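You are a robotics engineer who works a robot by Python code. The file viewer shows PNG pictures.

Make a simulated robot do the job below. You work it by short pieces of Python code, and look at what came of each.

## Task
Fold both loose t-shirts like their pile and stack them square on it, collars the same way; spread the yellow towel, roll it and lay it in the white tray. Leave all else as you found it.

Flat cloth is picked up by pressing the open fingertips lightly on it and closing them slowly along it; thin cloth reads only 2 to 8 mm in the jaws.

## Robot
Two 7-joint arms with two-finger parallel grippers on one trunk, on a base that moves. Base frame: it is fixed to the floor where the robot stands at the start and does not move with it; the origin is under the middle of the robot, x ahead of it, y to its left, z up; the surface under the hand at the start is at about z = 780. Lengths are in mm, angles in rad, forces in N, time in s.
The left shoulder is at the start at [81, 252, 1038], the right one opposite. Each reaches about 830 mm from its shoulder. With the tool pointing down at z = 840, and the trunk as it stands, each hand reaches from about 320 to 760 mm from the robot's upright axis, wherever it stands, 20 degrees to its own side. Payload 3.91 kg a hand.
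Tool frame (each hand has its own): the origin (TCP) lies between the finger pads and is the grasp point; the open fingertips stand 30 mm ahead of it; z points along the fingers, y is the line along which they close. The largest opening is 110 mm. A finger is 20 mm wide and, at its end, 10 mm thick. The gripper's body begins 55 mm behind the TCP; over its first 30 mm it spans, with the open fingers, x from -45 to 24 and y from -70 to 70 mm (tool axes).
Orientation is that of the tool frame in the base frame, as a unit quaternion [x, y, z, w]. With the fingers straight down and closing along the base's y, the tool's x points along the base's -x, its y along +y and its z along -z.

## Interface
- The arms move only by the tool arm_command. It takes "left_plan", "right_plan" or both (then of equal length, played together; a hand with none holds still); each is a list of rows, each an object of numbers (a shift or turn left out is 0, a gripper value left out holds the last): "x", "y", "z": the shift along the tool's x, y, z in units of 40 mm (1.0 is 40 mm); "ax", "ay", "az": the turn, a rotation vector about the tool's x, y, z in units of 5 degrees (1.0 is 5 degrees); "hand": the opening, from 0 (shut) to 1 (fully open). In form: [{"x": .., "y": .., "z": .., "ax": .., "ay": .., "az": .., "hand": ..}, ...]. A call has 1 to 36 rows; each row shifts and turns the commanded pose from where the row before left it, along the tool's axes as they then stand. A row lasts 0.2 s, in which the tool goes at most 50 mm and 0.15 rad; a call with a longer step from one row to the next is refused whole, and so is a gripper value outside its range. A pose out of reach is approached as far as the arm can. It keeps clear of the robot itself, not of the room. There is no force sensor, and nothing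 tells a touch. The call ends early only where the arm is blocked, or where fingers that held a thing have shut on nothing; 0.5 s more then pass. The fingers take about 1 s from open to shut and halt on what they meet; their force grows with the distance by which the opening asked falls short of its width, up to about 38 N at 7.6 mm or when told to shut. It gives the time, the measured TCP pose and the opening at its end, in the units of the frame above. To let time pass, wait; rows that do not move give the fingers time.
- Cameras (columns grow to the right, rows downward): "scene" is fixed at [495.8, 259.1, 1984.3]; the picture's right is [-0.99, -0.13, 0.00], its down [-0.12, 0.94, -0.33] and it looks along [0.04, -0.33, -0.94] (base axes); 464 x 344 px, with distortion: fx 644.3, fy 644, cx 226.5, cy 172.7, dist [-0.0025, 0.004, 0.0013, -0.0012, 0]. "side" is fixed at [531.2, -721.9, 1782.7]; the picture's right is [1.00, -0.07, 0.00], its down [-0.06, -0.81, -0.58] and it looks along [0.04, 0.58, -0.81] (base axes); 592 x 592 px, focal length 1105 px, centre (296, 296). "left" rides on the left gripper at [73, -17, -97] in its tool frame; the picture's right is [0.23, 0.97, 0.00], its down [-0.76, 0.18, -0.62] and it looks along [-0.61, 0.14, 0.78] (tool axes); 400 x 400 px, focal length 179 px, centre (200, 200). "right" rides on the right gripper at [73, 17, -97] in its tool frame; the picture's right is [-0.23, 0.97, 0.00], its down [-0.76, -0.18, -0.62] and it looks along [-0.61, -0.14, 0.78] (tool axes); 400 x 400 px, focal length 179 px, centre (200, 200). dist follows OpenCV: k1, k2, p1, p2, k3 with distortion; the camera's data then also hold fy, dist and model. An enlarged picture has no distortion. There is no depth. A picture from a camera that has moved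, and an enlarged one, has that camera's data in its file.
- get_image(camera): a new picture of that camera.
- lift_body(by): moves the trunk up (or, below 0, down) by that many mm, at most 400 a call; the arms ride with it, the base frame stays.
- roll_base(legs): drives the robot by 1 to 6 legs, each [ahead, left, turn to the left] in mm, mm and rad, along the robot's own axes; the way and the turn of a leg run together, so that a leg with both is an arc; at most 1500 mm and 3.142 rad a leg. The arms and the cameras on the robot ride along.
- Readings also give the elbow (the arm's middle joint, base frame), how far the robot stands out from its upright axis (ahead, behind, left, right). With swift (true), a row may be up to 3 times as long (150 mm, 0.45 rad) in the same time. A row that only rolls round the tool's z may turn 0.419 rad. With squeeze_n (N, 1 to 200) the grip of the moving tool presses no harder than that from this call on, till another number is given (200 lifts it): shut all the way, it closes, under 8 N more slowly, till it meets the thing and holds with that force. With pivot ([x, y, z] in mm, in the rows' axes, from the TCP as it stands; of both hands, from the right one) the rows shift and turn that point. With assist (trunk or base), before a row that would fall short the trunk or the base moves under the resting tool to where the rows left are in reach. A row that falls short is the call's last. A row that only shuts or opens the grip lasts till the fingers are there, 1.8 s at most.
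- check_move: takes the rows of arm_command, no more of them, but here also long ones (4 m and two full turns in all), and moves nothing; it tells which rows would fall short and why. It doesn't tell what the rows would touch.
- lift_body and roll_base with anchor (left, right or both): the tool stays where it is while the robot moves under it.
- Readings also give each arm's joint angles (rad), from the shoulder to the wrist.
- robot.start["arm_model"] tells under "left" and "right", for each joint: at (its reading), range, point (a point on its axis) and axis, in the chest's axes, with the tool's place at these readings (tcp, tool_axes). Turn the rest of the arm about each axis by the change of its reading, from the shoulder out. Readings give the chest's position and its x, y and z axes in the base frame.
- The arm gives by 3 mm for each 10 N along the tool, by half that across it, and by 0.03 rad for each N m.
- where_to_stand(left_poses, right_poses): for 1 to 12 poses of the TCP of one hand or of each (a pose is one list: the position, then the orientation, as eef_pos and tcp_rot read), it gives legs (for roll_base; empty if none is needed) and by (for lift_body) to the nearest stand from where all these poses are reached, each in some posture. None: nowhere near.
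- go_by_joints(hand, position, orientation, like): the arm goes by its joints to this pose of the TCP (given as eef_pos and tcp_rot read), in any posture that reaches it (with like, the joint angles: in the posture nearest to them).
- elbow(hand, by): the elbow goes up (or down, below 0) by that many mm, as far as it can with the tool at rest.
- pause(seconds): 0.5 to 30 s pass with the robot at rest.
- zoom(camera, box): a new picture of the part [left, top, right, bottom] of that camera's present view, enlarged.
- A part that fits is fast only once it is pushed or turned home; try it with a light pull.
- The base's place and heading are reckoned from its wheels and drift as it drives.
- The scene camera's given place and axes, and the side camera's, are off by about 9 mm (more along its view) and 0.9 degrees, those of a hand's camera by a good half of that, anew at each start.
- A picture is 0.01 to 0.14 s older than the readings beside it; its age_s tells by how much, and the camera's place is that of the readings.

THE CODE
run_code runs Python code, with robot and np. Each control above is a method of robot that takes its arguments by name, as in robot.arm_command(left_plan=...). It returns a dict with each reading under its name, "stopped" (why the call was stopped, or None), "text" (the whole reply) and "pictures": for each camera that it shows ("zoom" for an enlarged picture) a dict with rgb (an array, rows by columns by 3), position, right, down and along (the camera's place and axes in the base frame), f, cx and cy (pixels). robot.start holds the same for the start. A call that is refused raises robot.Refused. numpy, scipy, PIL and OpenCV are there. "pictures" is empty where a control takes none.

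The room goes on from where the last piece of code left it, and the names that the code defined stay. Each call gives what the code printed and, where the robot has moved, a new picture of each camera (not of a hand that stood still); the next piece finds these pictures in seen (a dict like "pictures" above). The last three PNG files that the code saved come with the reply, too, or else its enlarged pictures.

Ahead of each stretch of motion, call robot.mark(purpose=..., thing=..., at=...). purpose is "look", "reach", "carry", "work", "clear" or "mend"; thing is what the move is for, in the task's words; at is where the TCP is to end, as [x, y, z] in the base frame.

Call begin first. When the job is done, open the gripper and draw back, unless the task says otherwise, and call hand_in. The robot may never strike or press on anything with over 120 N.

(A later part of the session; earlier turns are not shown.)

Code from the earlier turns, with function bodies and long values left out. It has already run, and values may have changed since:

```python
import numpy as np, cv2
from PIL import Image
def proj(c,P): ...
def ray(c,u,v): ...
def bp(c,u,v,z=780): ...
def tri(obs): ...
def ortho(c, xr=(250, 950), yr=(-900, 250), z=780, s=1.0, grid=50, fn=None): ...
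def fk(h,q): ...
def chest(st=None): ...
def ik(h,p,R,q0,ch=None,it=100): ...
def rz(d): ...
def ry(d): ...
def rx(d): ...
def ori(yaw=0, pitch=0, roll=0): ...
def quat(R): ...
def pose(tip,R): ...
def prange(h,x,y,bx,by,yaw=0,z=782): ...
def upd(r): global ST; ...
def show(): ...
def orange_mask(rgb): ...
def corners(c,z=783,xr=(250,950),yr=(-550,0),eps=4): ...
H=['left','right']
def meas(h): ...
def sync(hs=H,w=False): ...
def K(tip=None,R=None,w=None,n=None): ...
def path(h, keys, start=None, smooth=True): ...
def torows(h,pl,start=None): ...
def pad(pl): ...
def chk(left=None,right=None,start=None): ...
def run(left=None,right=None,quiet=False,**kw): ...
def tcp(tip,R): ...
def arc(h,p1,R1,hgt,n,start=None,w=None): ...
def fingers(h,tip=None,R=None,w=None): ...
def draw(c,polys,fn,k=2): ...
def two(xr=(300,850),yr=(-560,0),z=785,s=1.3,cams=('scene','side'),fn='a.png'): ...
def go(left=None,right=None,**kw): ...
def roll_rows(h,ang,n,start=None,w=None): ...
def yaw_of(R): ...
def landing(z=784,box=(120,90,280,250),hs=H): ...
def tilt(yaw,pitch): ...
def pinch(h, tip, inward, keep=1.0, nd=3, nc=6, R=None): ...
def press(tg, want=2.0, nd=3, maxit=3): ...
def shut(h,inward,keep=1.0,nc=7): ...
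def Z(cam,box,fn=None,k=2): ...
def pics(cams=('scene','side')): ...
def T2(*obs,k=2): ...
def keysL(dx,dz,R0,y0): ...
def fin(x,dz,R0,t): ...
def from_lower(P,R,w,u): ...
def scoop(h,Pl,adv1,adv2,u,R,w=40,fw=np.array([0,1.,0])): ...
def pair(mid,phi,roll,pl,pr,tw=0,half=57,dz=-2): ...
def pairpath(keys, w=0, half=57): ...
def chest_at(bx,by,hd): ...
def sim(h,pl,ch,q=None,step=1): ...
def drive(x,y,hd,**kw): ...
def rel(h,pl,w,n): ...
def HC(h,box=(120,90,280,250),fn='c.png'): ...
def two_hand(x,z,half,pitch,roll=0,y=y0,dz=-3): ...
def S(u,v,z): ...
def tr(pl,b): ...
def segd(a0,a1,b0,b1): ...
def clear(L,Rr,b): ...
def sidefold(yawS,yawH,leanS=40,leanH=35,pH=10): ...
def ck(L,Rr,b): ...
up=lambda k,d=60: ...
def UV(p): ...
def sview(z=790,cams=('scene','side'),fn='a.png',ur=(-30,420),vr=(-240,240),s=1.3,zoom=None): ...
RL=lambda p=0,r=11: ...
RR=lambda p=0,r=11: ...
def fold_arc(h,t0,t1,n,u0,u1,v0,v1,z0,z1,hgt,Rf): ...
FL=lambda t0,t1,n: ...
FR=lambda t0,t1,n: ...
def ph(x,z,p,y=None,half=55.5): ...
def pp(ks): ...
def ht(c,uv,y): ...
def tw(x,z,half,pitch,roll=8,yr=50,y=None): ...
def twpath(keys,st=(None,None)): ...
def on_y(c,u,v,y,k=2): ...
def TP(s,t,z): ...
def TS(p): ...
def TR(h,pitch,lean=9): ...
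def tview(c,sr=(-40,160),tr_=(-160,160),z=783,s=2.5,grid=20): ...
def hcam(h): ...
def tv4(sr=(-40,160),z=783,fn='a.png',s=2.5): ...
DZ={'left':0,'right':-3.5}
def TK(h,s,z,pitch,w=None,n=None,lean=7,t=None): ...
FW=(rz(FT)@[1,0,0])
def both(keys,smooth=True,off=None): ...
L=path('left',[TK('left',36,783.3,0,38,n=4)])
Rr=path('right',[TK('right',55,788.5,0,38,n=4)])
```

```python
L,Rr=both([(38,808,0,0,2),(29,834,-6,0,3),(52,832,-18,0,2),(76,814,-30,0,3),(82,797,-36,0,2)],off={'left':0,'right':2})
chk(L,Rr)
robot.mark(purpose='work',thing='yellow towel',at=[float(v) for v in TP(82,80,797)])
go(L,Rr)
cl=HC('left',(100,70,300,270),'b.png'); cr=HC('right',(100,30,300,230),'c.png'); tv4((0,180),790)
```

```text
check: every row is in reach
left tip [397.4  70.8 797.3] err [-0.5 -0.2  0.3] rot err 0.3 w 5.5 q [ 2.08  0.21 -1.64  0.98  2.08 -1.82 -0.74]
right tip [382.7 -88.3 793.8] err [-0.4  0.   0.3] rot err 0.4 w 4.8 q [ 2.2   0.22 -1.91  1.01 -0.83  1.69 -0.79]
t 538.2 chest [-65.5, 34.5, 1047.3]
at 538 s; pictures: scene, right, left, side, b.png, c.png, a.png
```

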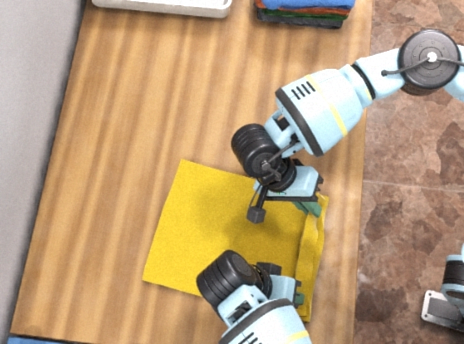

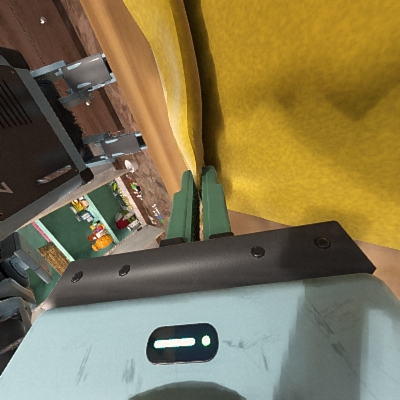

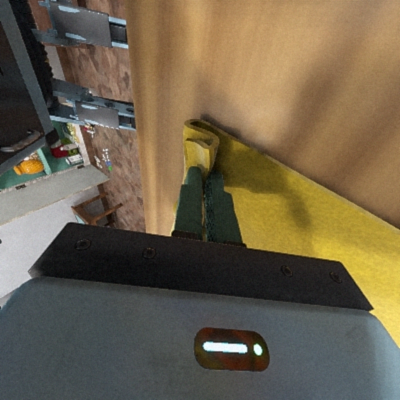

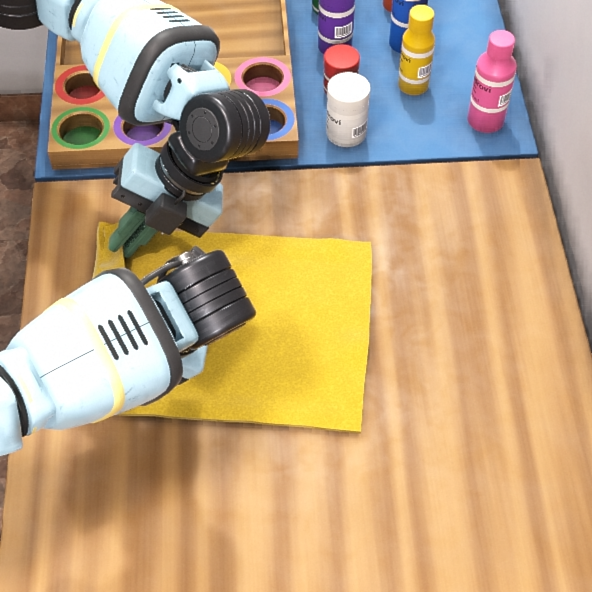

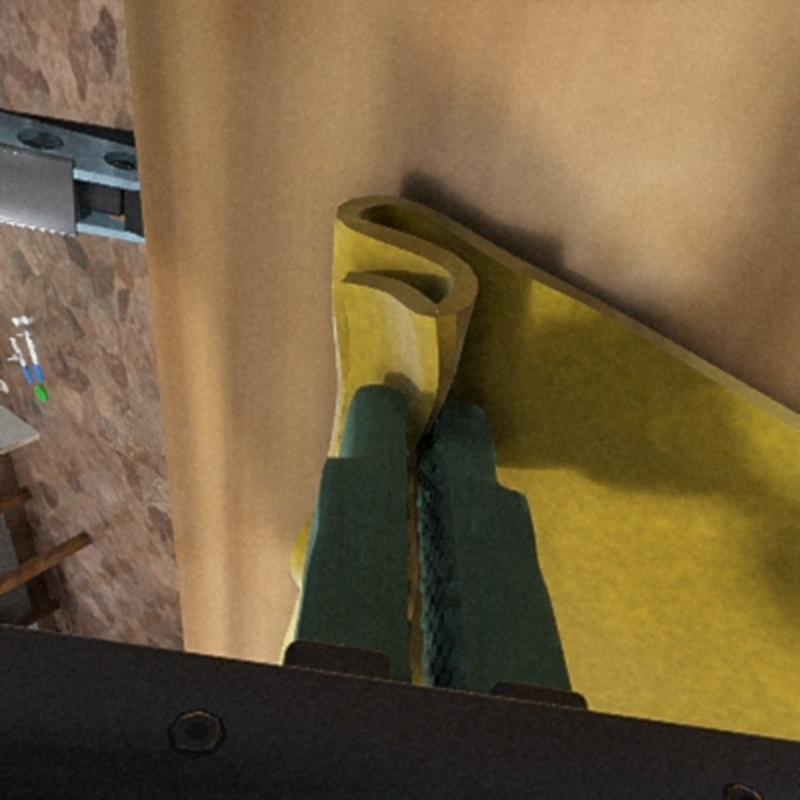

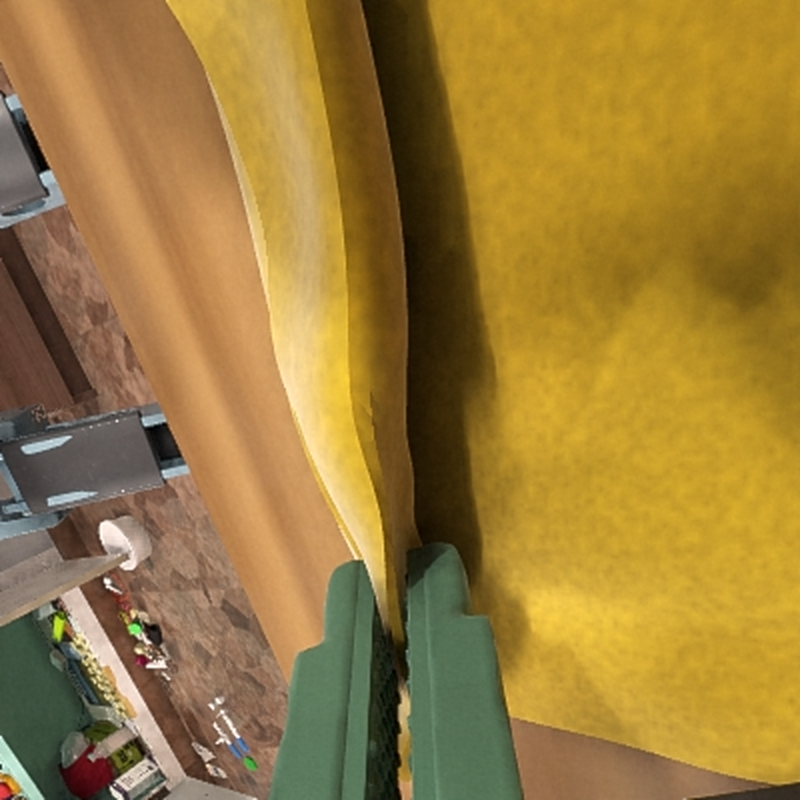

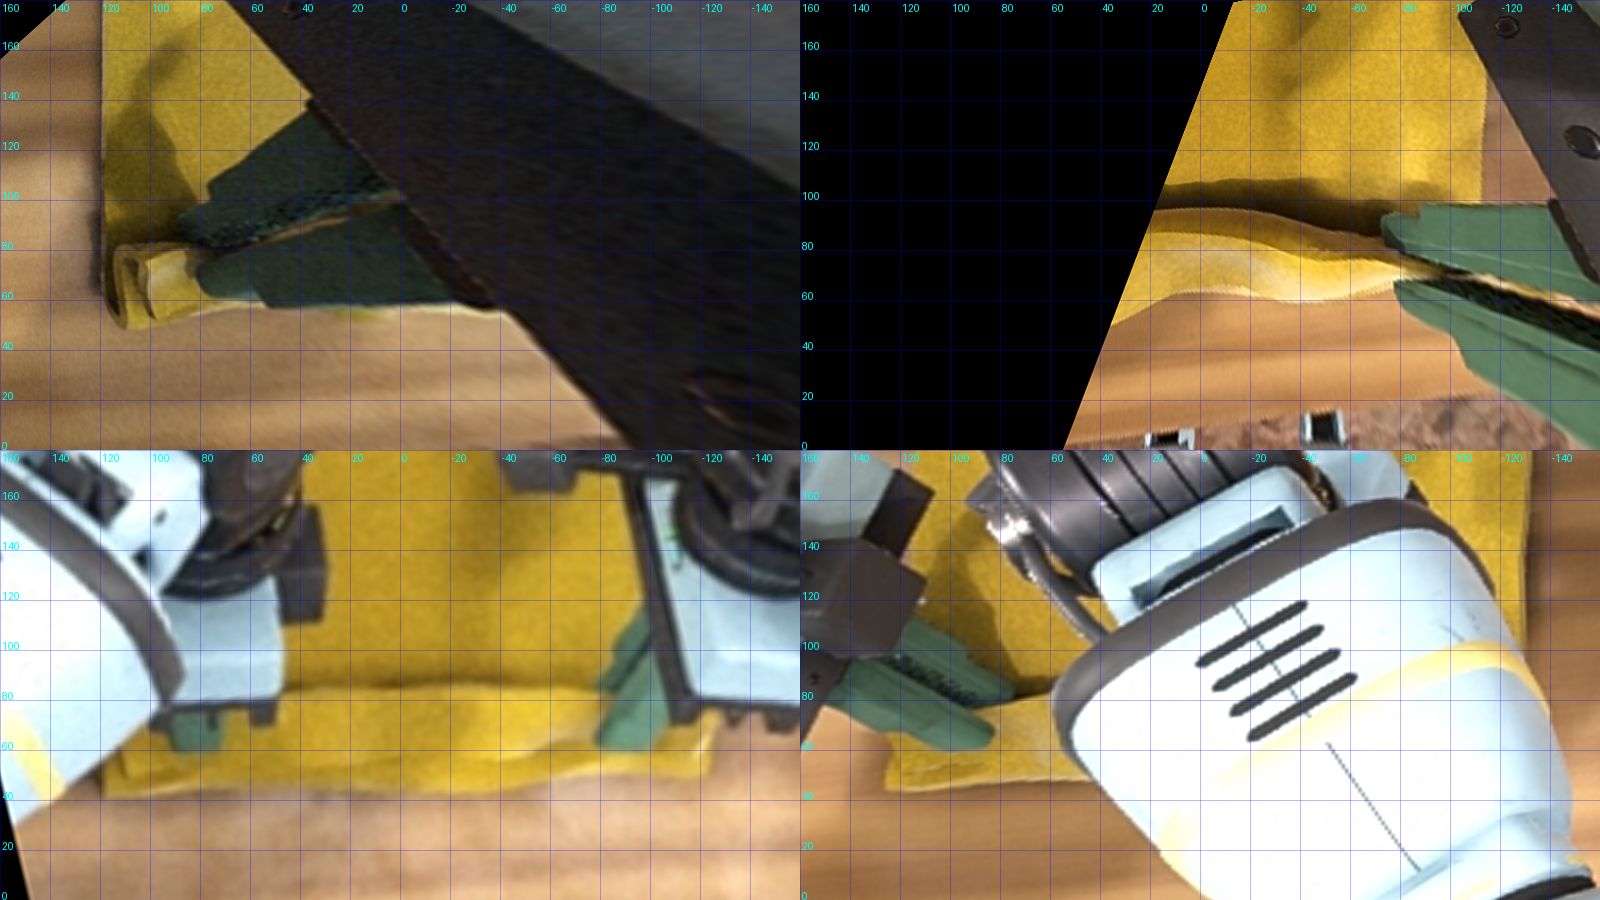

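```python
def ymask(rgb):
    hsv=cv2.cvtColor(rgb,cv2.COLOR_RGB2HSV); return (hsv[...,0]>=20)&(hsv[...,0]<=32)&(hsv[...,1]>150)&(hsv[...,2]>70)
def whole(z=783,fn='a.png',sr=(-20,420),s=1.9):
    ims=[tview(pics([c])[c],sr,(-180,180),z,s,grid=20) for c in('scene','side')]
    W=Image.new('RGB',(2*ims[0].width,ims[0].height)); W.paste(ims[0],(0,0)); W.paste(ims[1],(ims[0].width,0)); W.save(fn)
whole()
```

```text
at 538 s; pictures: a.png
```

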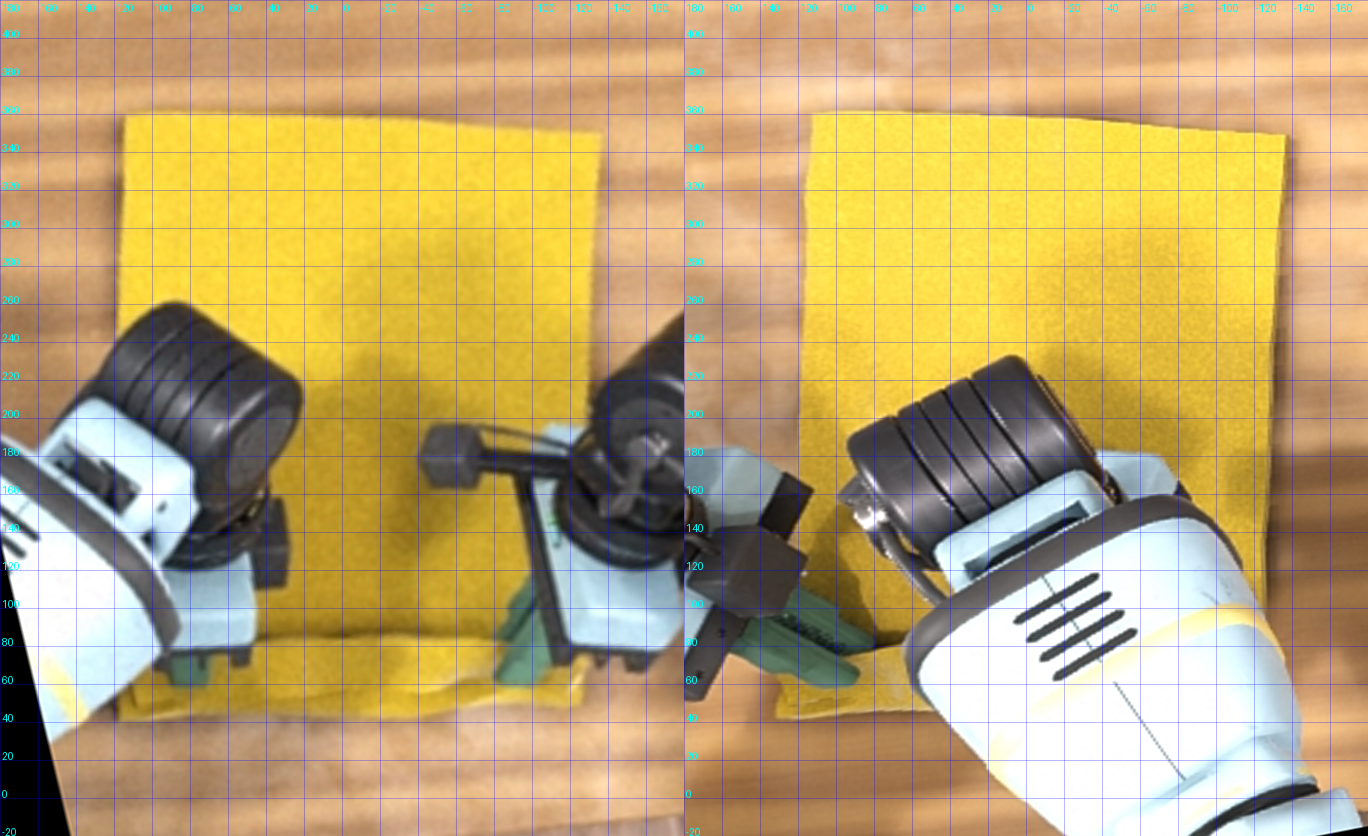

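```python
def ax(pitch): return np.array([np.cos(np.radians(pitch)),np.sin(np.radians(pitch))])   # closing axis (s,z), toward the front finger
a=ax(-36); d=-(60-5)/2*a
L,Rr=both([(92,796,-36,0,2),(92,796,-36,6,1),(92+d[0],796+d[1],-36,60,6),(92+d[0],796+d[1],-36,60,1)],smooth=False,off={'left':0,'right':4})
chk(L,Rr)
robot.mark(purpose='work',thing='yellow towel',at=[float(v) for v in TP(92+d[0],80,796+d[1])])
go(L,Rr)
cl=HC('left',(100,70,300,270),'b.png'); cr=HC('right',(100,30,300,230),'c.png'); tv4((0,180),790)
```

```text
check: every row is in reach
left tip [385.3  72.  812.1] err [-0.4 -0.2 -0.1] rot err 0.3 w 59.9 q [ 2.1   0.25 -1.65  1.07  2.12 -1.81 -0.69]
right tip [372.5 -86.9 808.9] err [-0.5  0.4  0.2] rot err 0.2 w 59.9 q [ 2.23  0.25 -1.9   1.09 -0.82  1.68 -0.74]
t 540.3 chest [-65.9, 34.6, 1049.7]
at 540 s; pictures: scene, right, left, side, b.png, c.png, a.png
```

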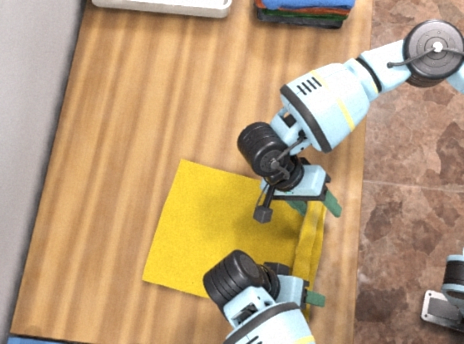

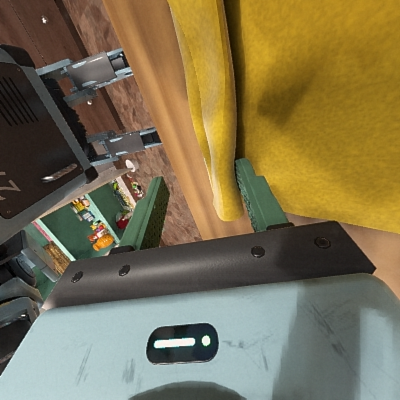

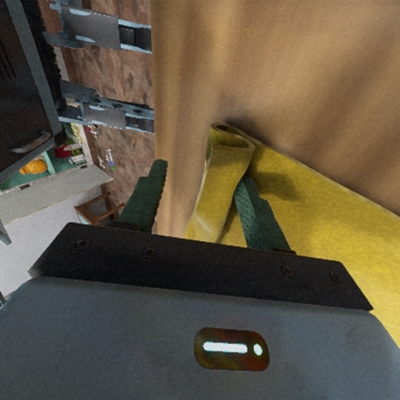

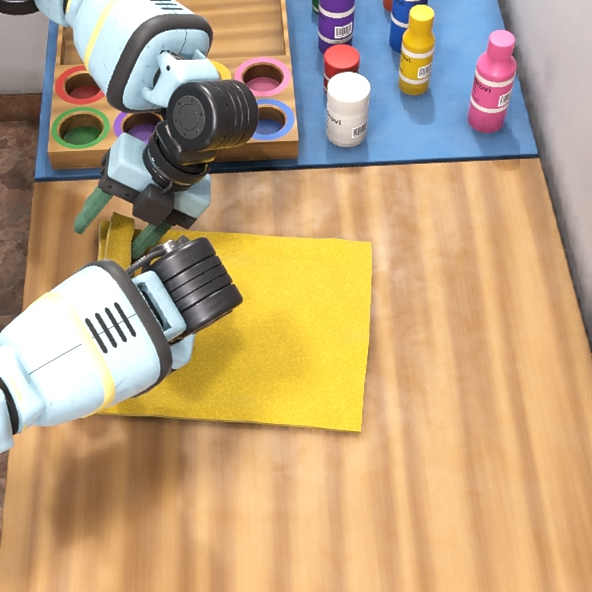

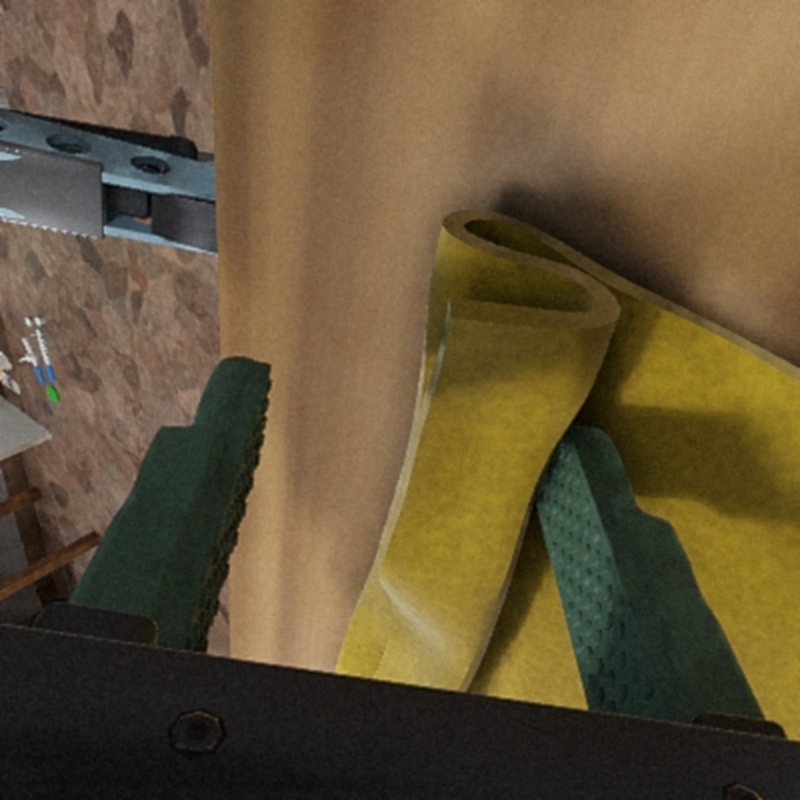

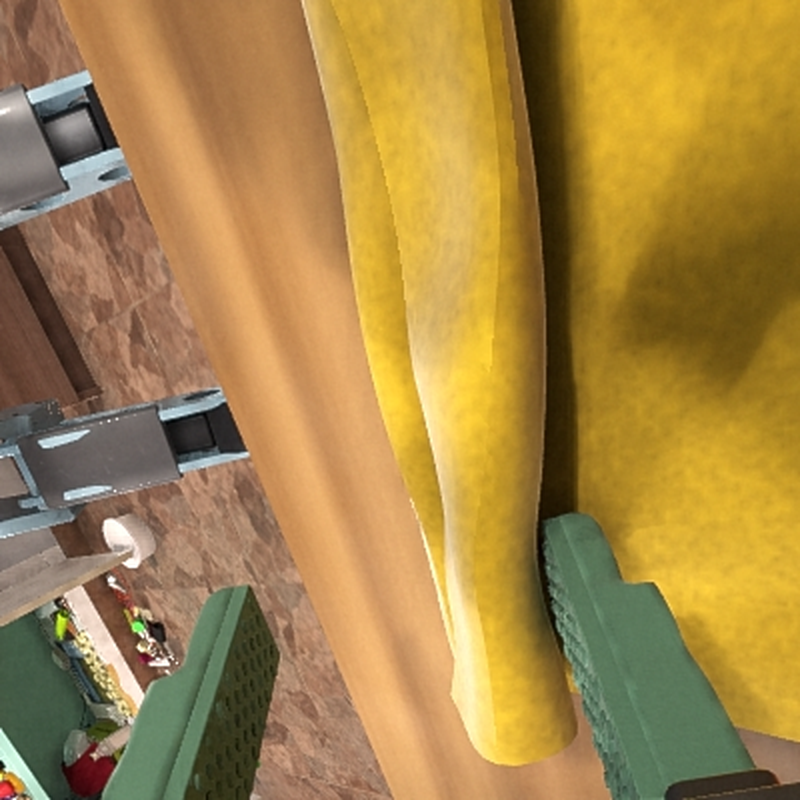

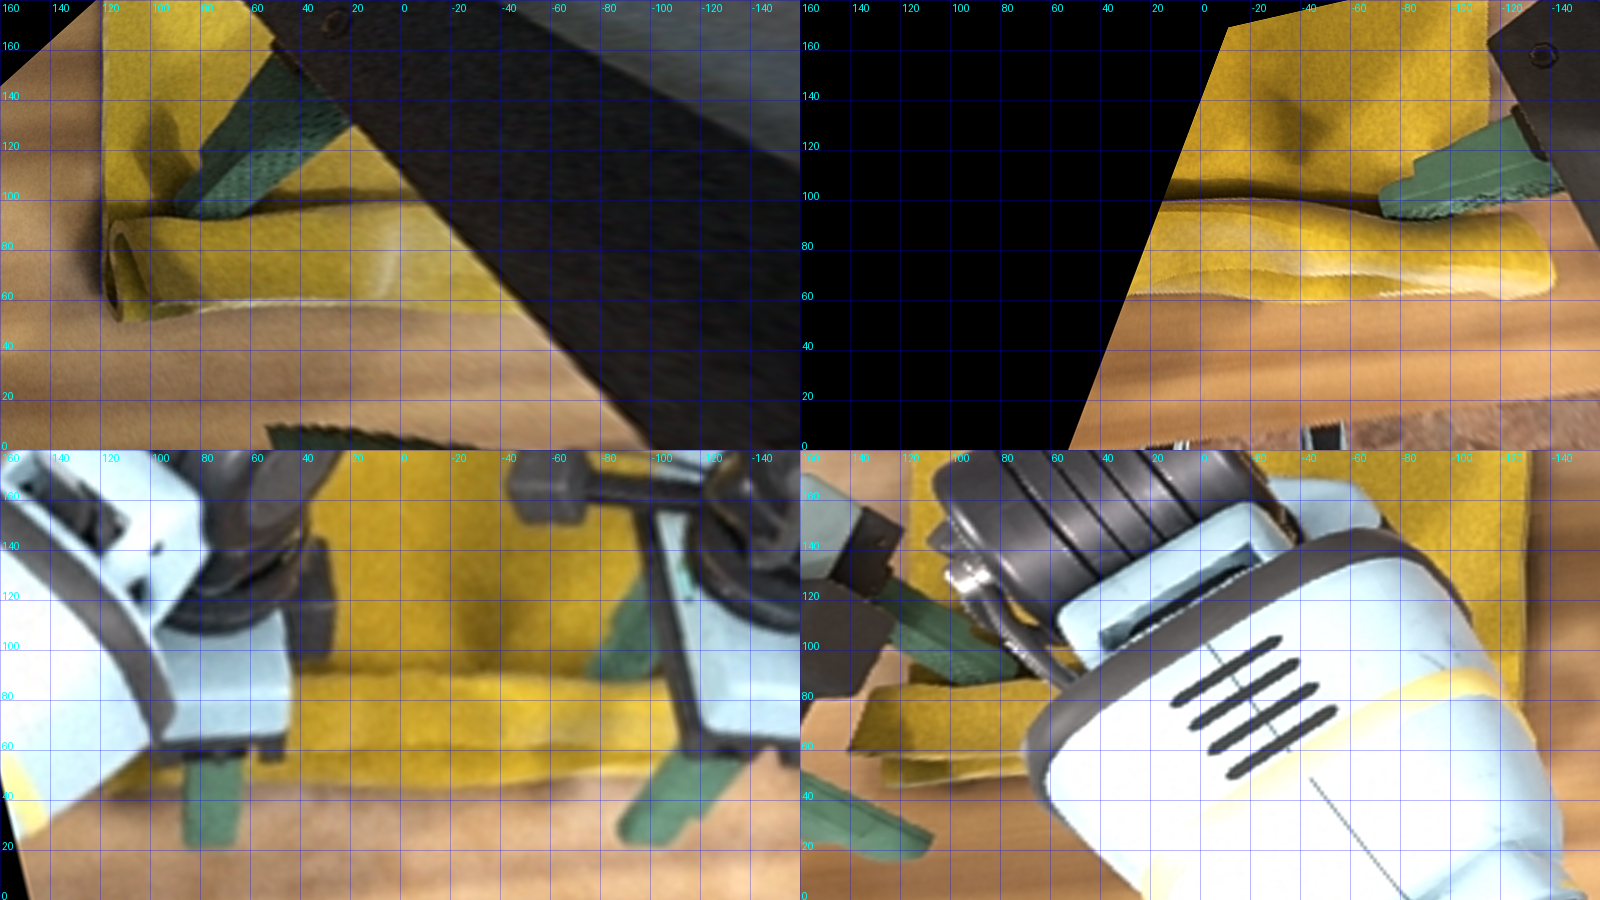

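```python
TT={'left':70,'right':-70}
L,Rr=both([(85,834,-30,56,2),(70,840,2,50,4),(52,826,38,46,5)],off={'left':0,'right':2})
chk(L,Rr)
robot.mark(purpose='work',thing='yellow towel',at=[float(v) for v in TP(52,70,826)])
go(L,Rr)
cl=HC('left',(100,50,300,250),'b.png'); Z('side',(0,200,260,460),'c.png'); tv4((0,180),790)
```

```text
check: every row is in reach
left tip [366.2  63.7 825.4] err [-0.8 -0.5 -0.6] rot err 0.2 w 45.9 q [ 2.3   0.52 -1.86  2.28  0.83 -1.36  0.28]
right tip [353.7 -75.3 822.4] err [-0.7 -0.  -0.1] rot err 0.2 w 45.1 q [ 2.55  0.43 -2.12  2.29 -2.27  1.18  0.49]
t 543.2 chest [-65.8, 34.6, 1049.5]
at 543 s; pictures: scene, right, left, side, b.png, c.png, a.png
```

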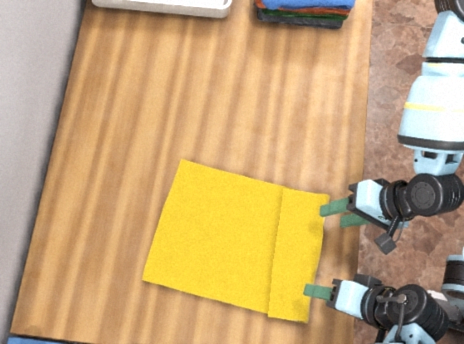

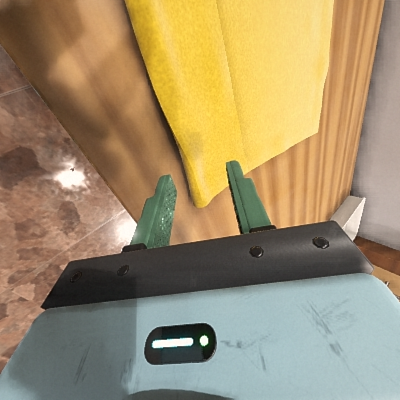

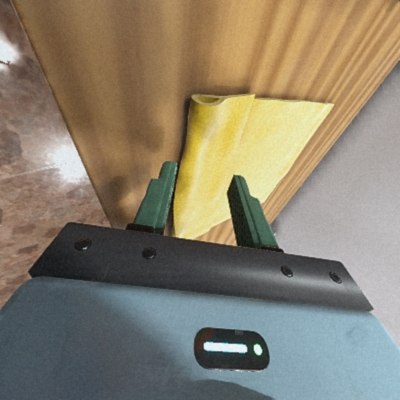

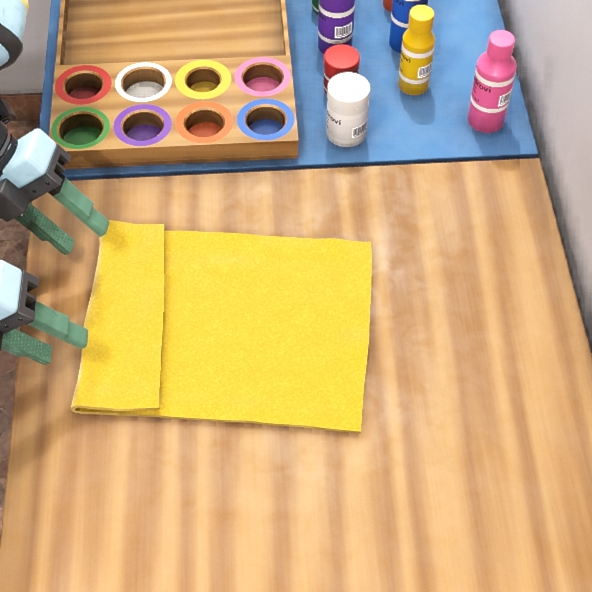

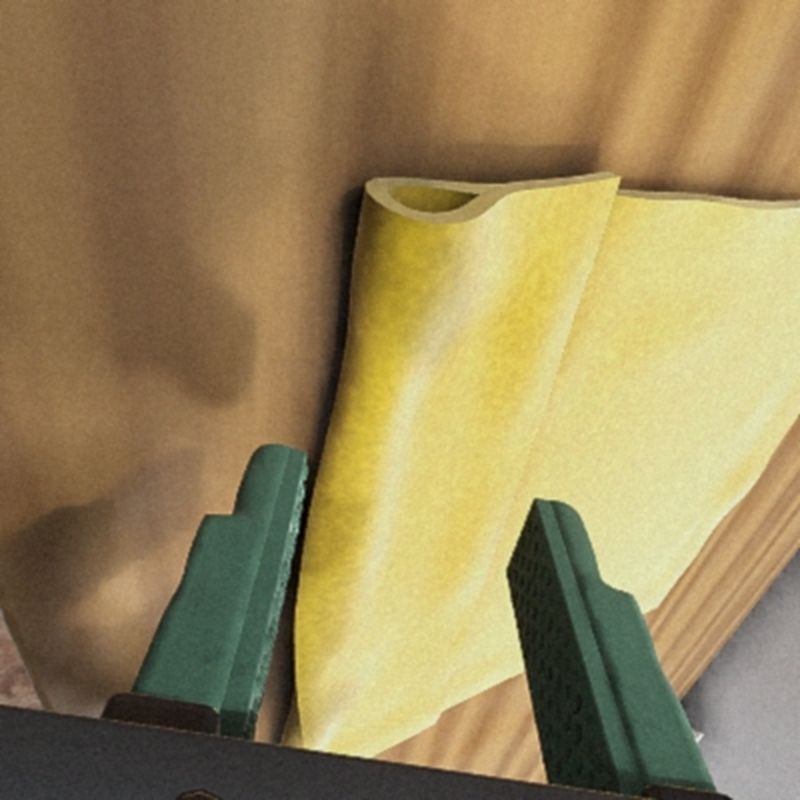

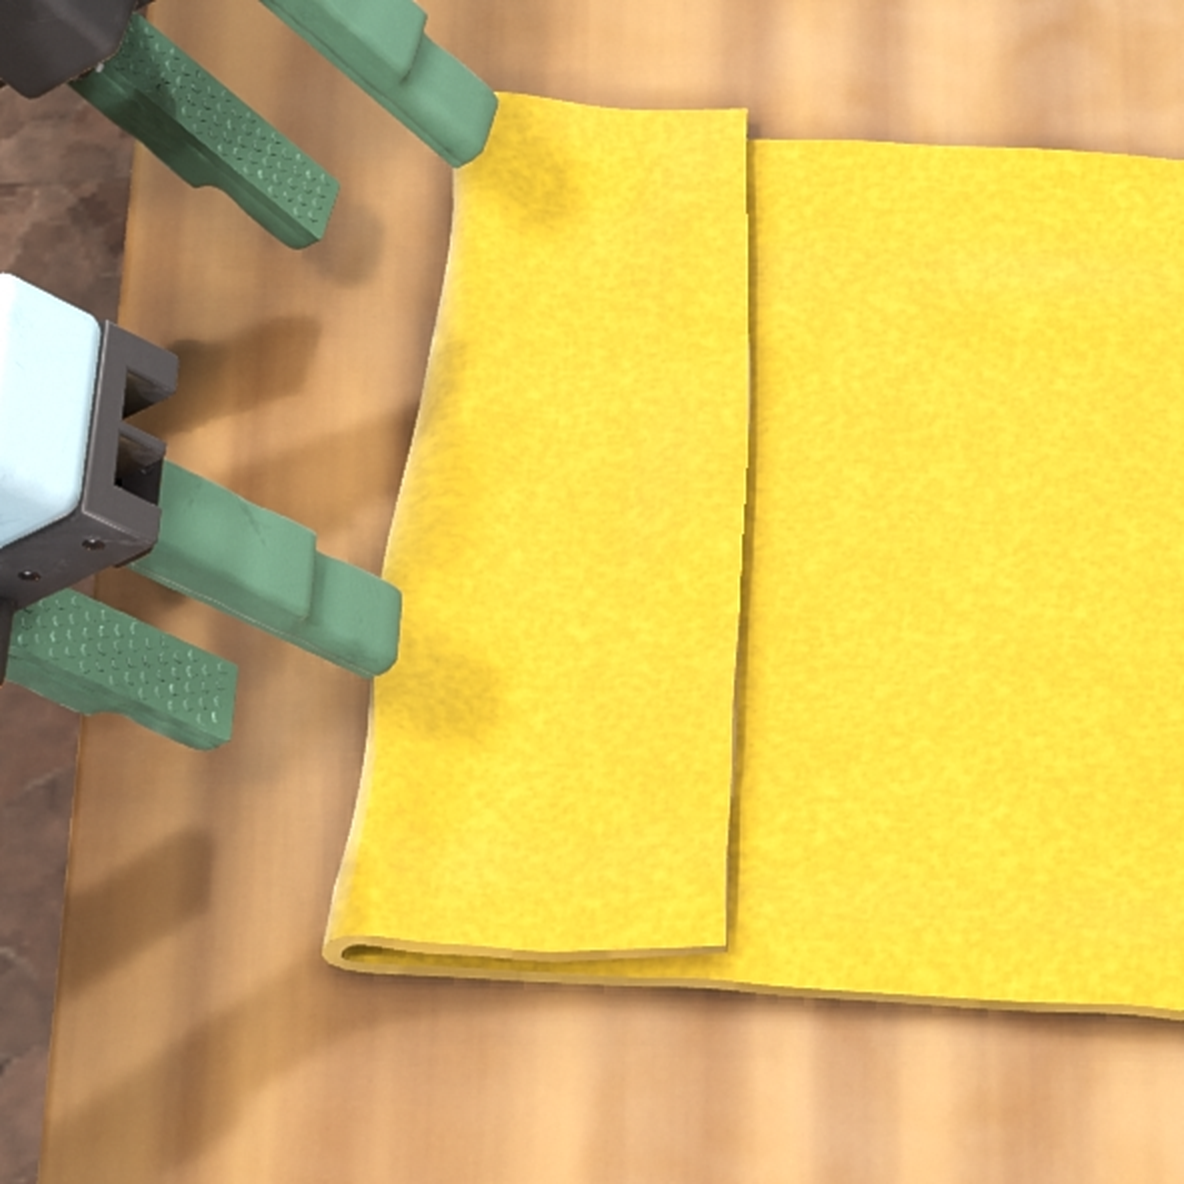

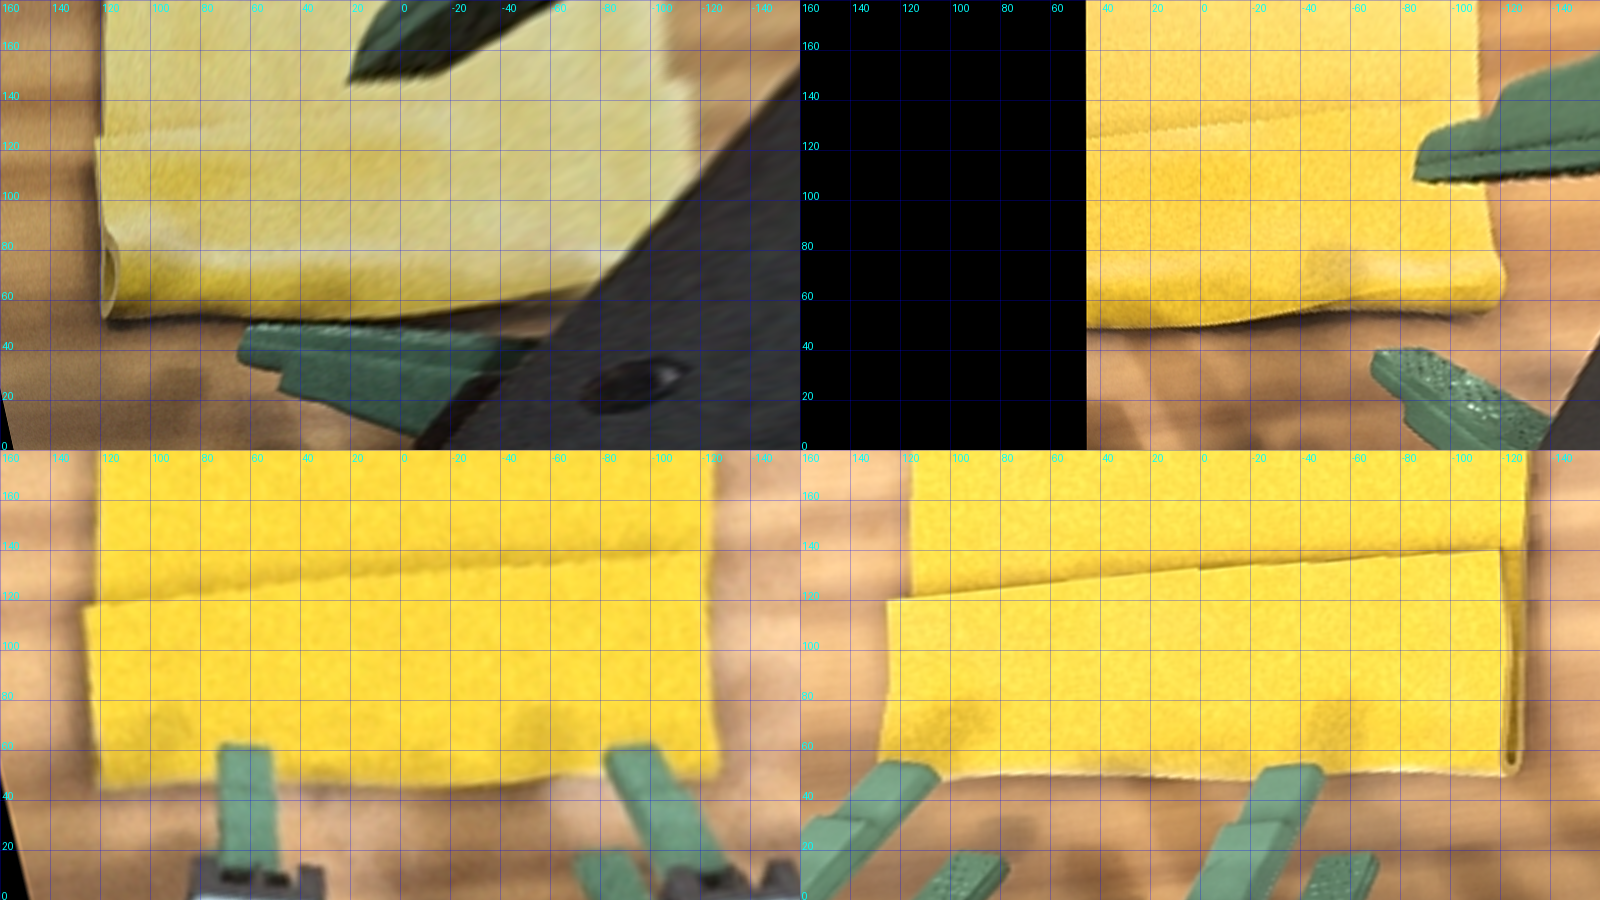

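```python
TT={'left':69,'right':-69}
L=path('left',[TK('left',78,832,16,80,n=3,lean=5),TK('left',95,806,0,94,n=4,lean=3)]); Rr=path('right',[TK('right',80,832,16,90,n=3,lean=5),TK('right',97,806,0,108,n=4,lean=3)])
chk(L,Rr)
# reach for the tipping that follows
for p in (-45,-52):
    L2=path('left',[TK('left',56,796,p,5,n=8)],start=L[-1]); R2=path('right',[TK('right',52,796,p,5,n=8)],start=Rr[-1]); chk(L+L2,Rr+R2)
robot.mark(purpose='reach',thing='yellow towel',at=[float(v) for v in TP(95,69,806)])
go(L,Rr)
for h,fn in (('left','b.png'),('right','c.png')):
    c=HC(h,(80,50,320,290)); p=meas(h)[0]
    draw(c,[(f,'cyan') for f in fingers(h)]+[(f,'red') for f in fingers(h,[p[0],p[1],786+DZ[h]])],fn)
tv4((0,180),787)
```

```text
check: every row is in reach
check: every row is in reach
check: every row is in reach
left tip [409.5  59.5 806.1] err [-0.2  0.8  0.1] rot err 0.2 w 94.3 q [ 2.25  0.39 -1.74  1.61  1.67 -1.39 -0.39]
right tip [395.9 -78.3 803. ] err [-1.4  0.5  0.5] rot err 0.2 w 108.0 q [ 2.44  0.36 -2.    1.62 -1.29  1.19 -0.39]
t 545.6 chest [-65.9, 34.6, 1050.0]
at 546 s; pictures: scene, right, left, side, b.png, c.png, a.png
```

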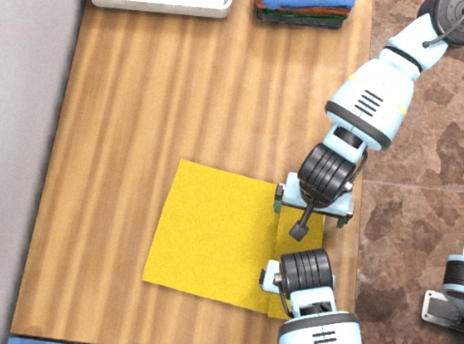

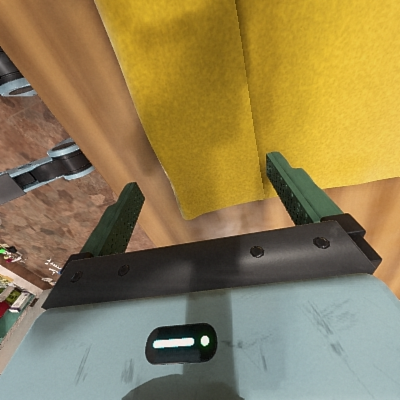

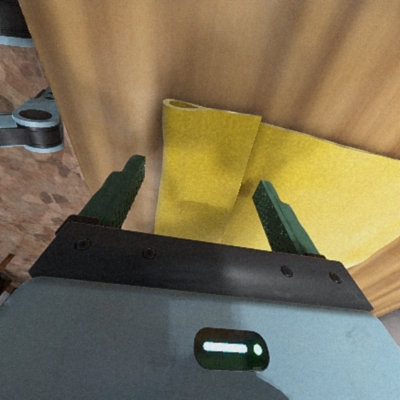

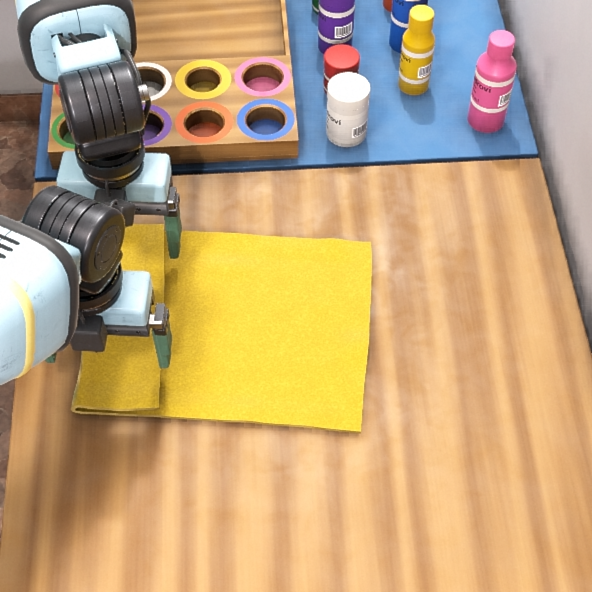

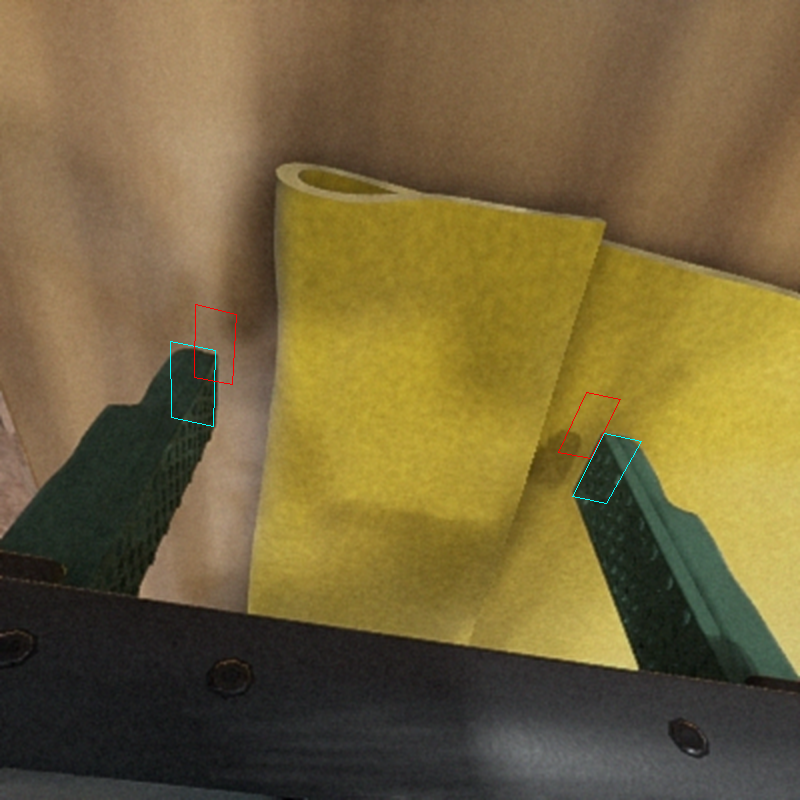

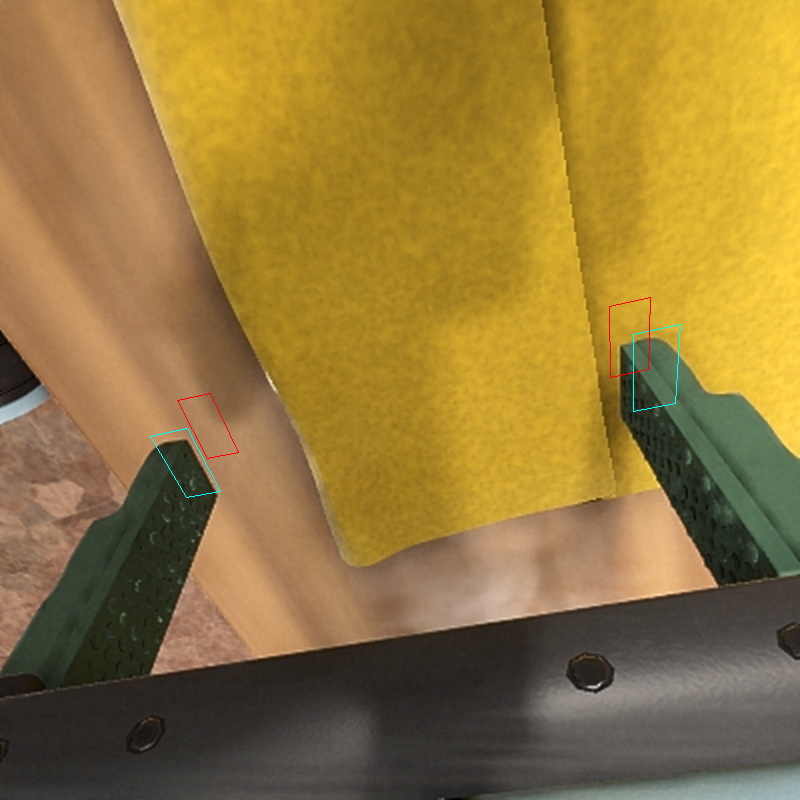

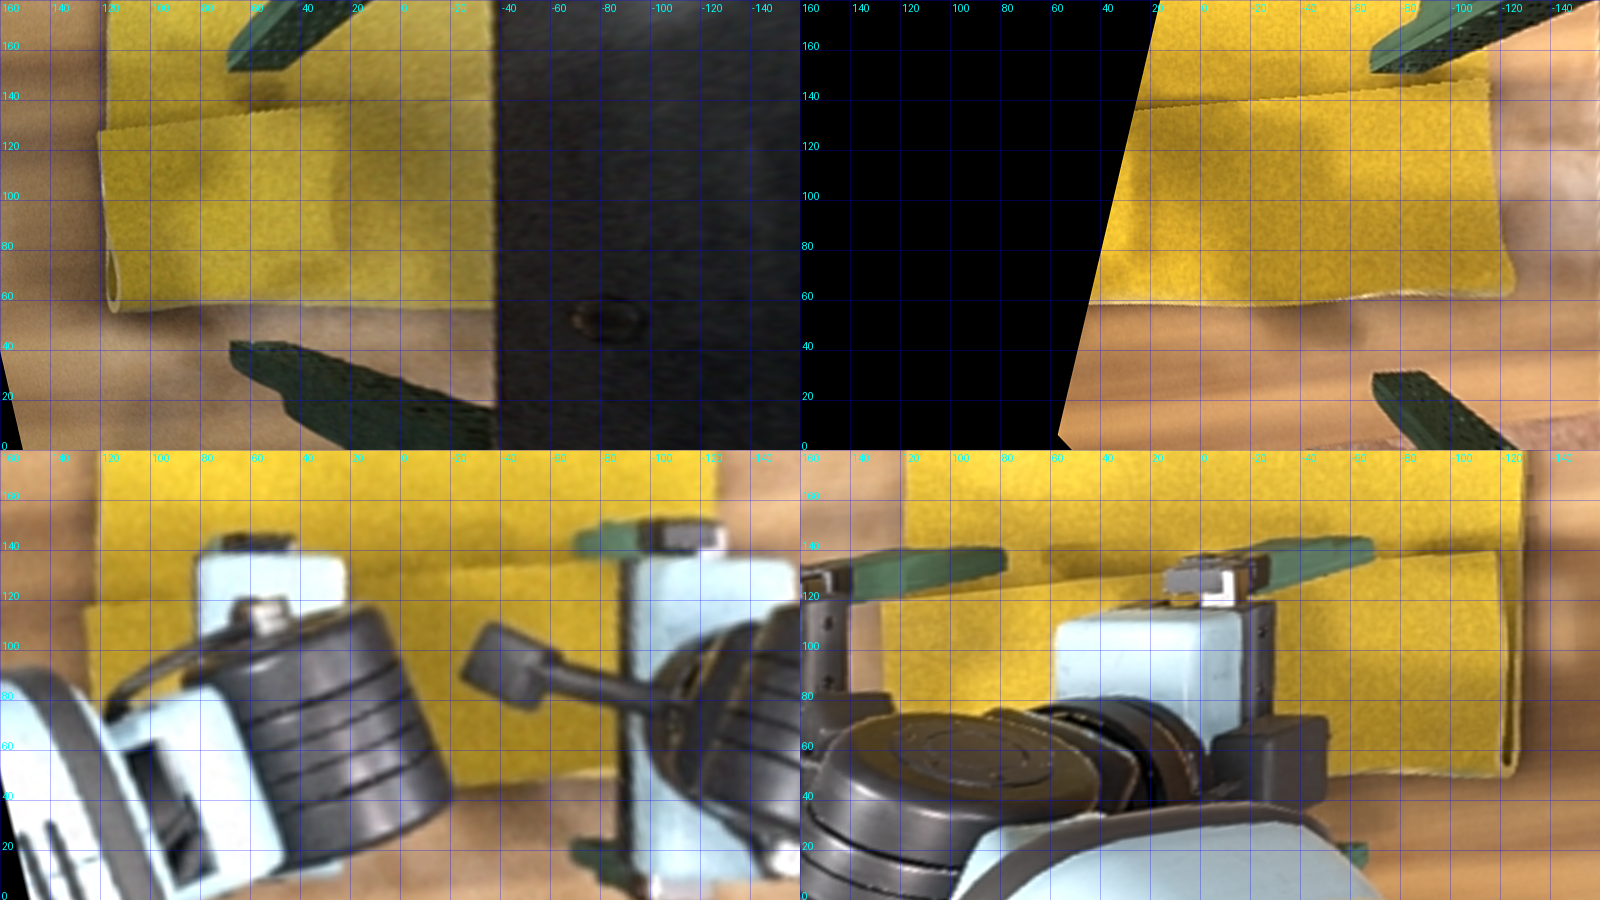

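```python
robot.mark(purpose='reach',thing='yellow towel',at=[float(v) for v in TP(98,69,785)])
L=path('left',[TK('left',98,784.2,0,87,n=4,lean=3)]); Rr=path('right',[TK('right',102,783.2,0,104,n=4,lean=3)])
go(L,Rr)
for h in H: print(h,np.round(meas(h)[1][:,1],4), [np.round(TS(f[:4].mean(0)),1) for f in fingers(h)])
cl=HC('left',(200,130,320,250),'a.png'); cr=HC('right',(200,100,320,220),'b.png'); Z('side',(100,200,260,440),'c.png');
```

```text
left tip [413.1  59.  784.9] err [0.4 0.6 0.7] rot err 0.2 w 88.4 q [ 2.22  0.38 -1.75  1.59  1.64 -1.36 -0.39]
right tip [402.2 -79.4 780.1] err [-0.  -0.1  0.4] rot err 0.2 w 105.1 q [ 2.39  0.34 -2.01  1.59 -1.32  1.17 -0.4 ]
t 546.9 chest [-66.0, 34.5, 1050.1]
left [ 0.99 -0.1   0.  ] [array([ 49.2,  69.6, 784.8]), array([147.6,  69.6, 785.1])]
right [ 0.99 -0.1  -0.  ] [array([ 44.4, -69.1, 780.3]), array([159.5, -69.1, 780. ])]
at 547 s; pictures: scene, right, left, side, a.png, b.png, c.png
```

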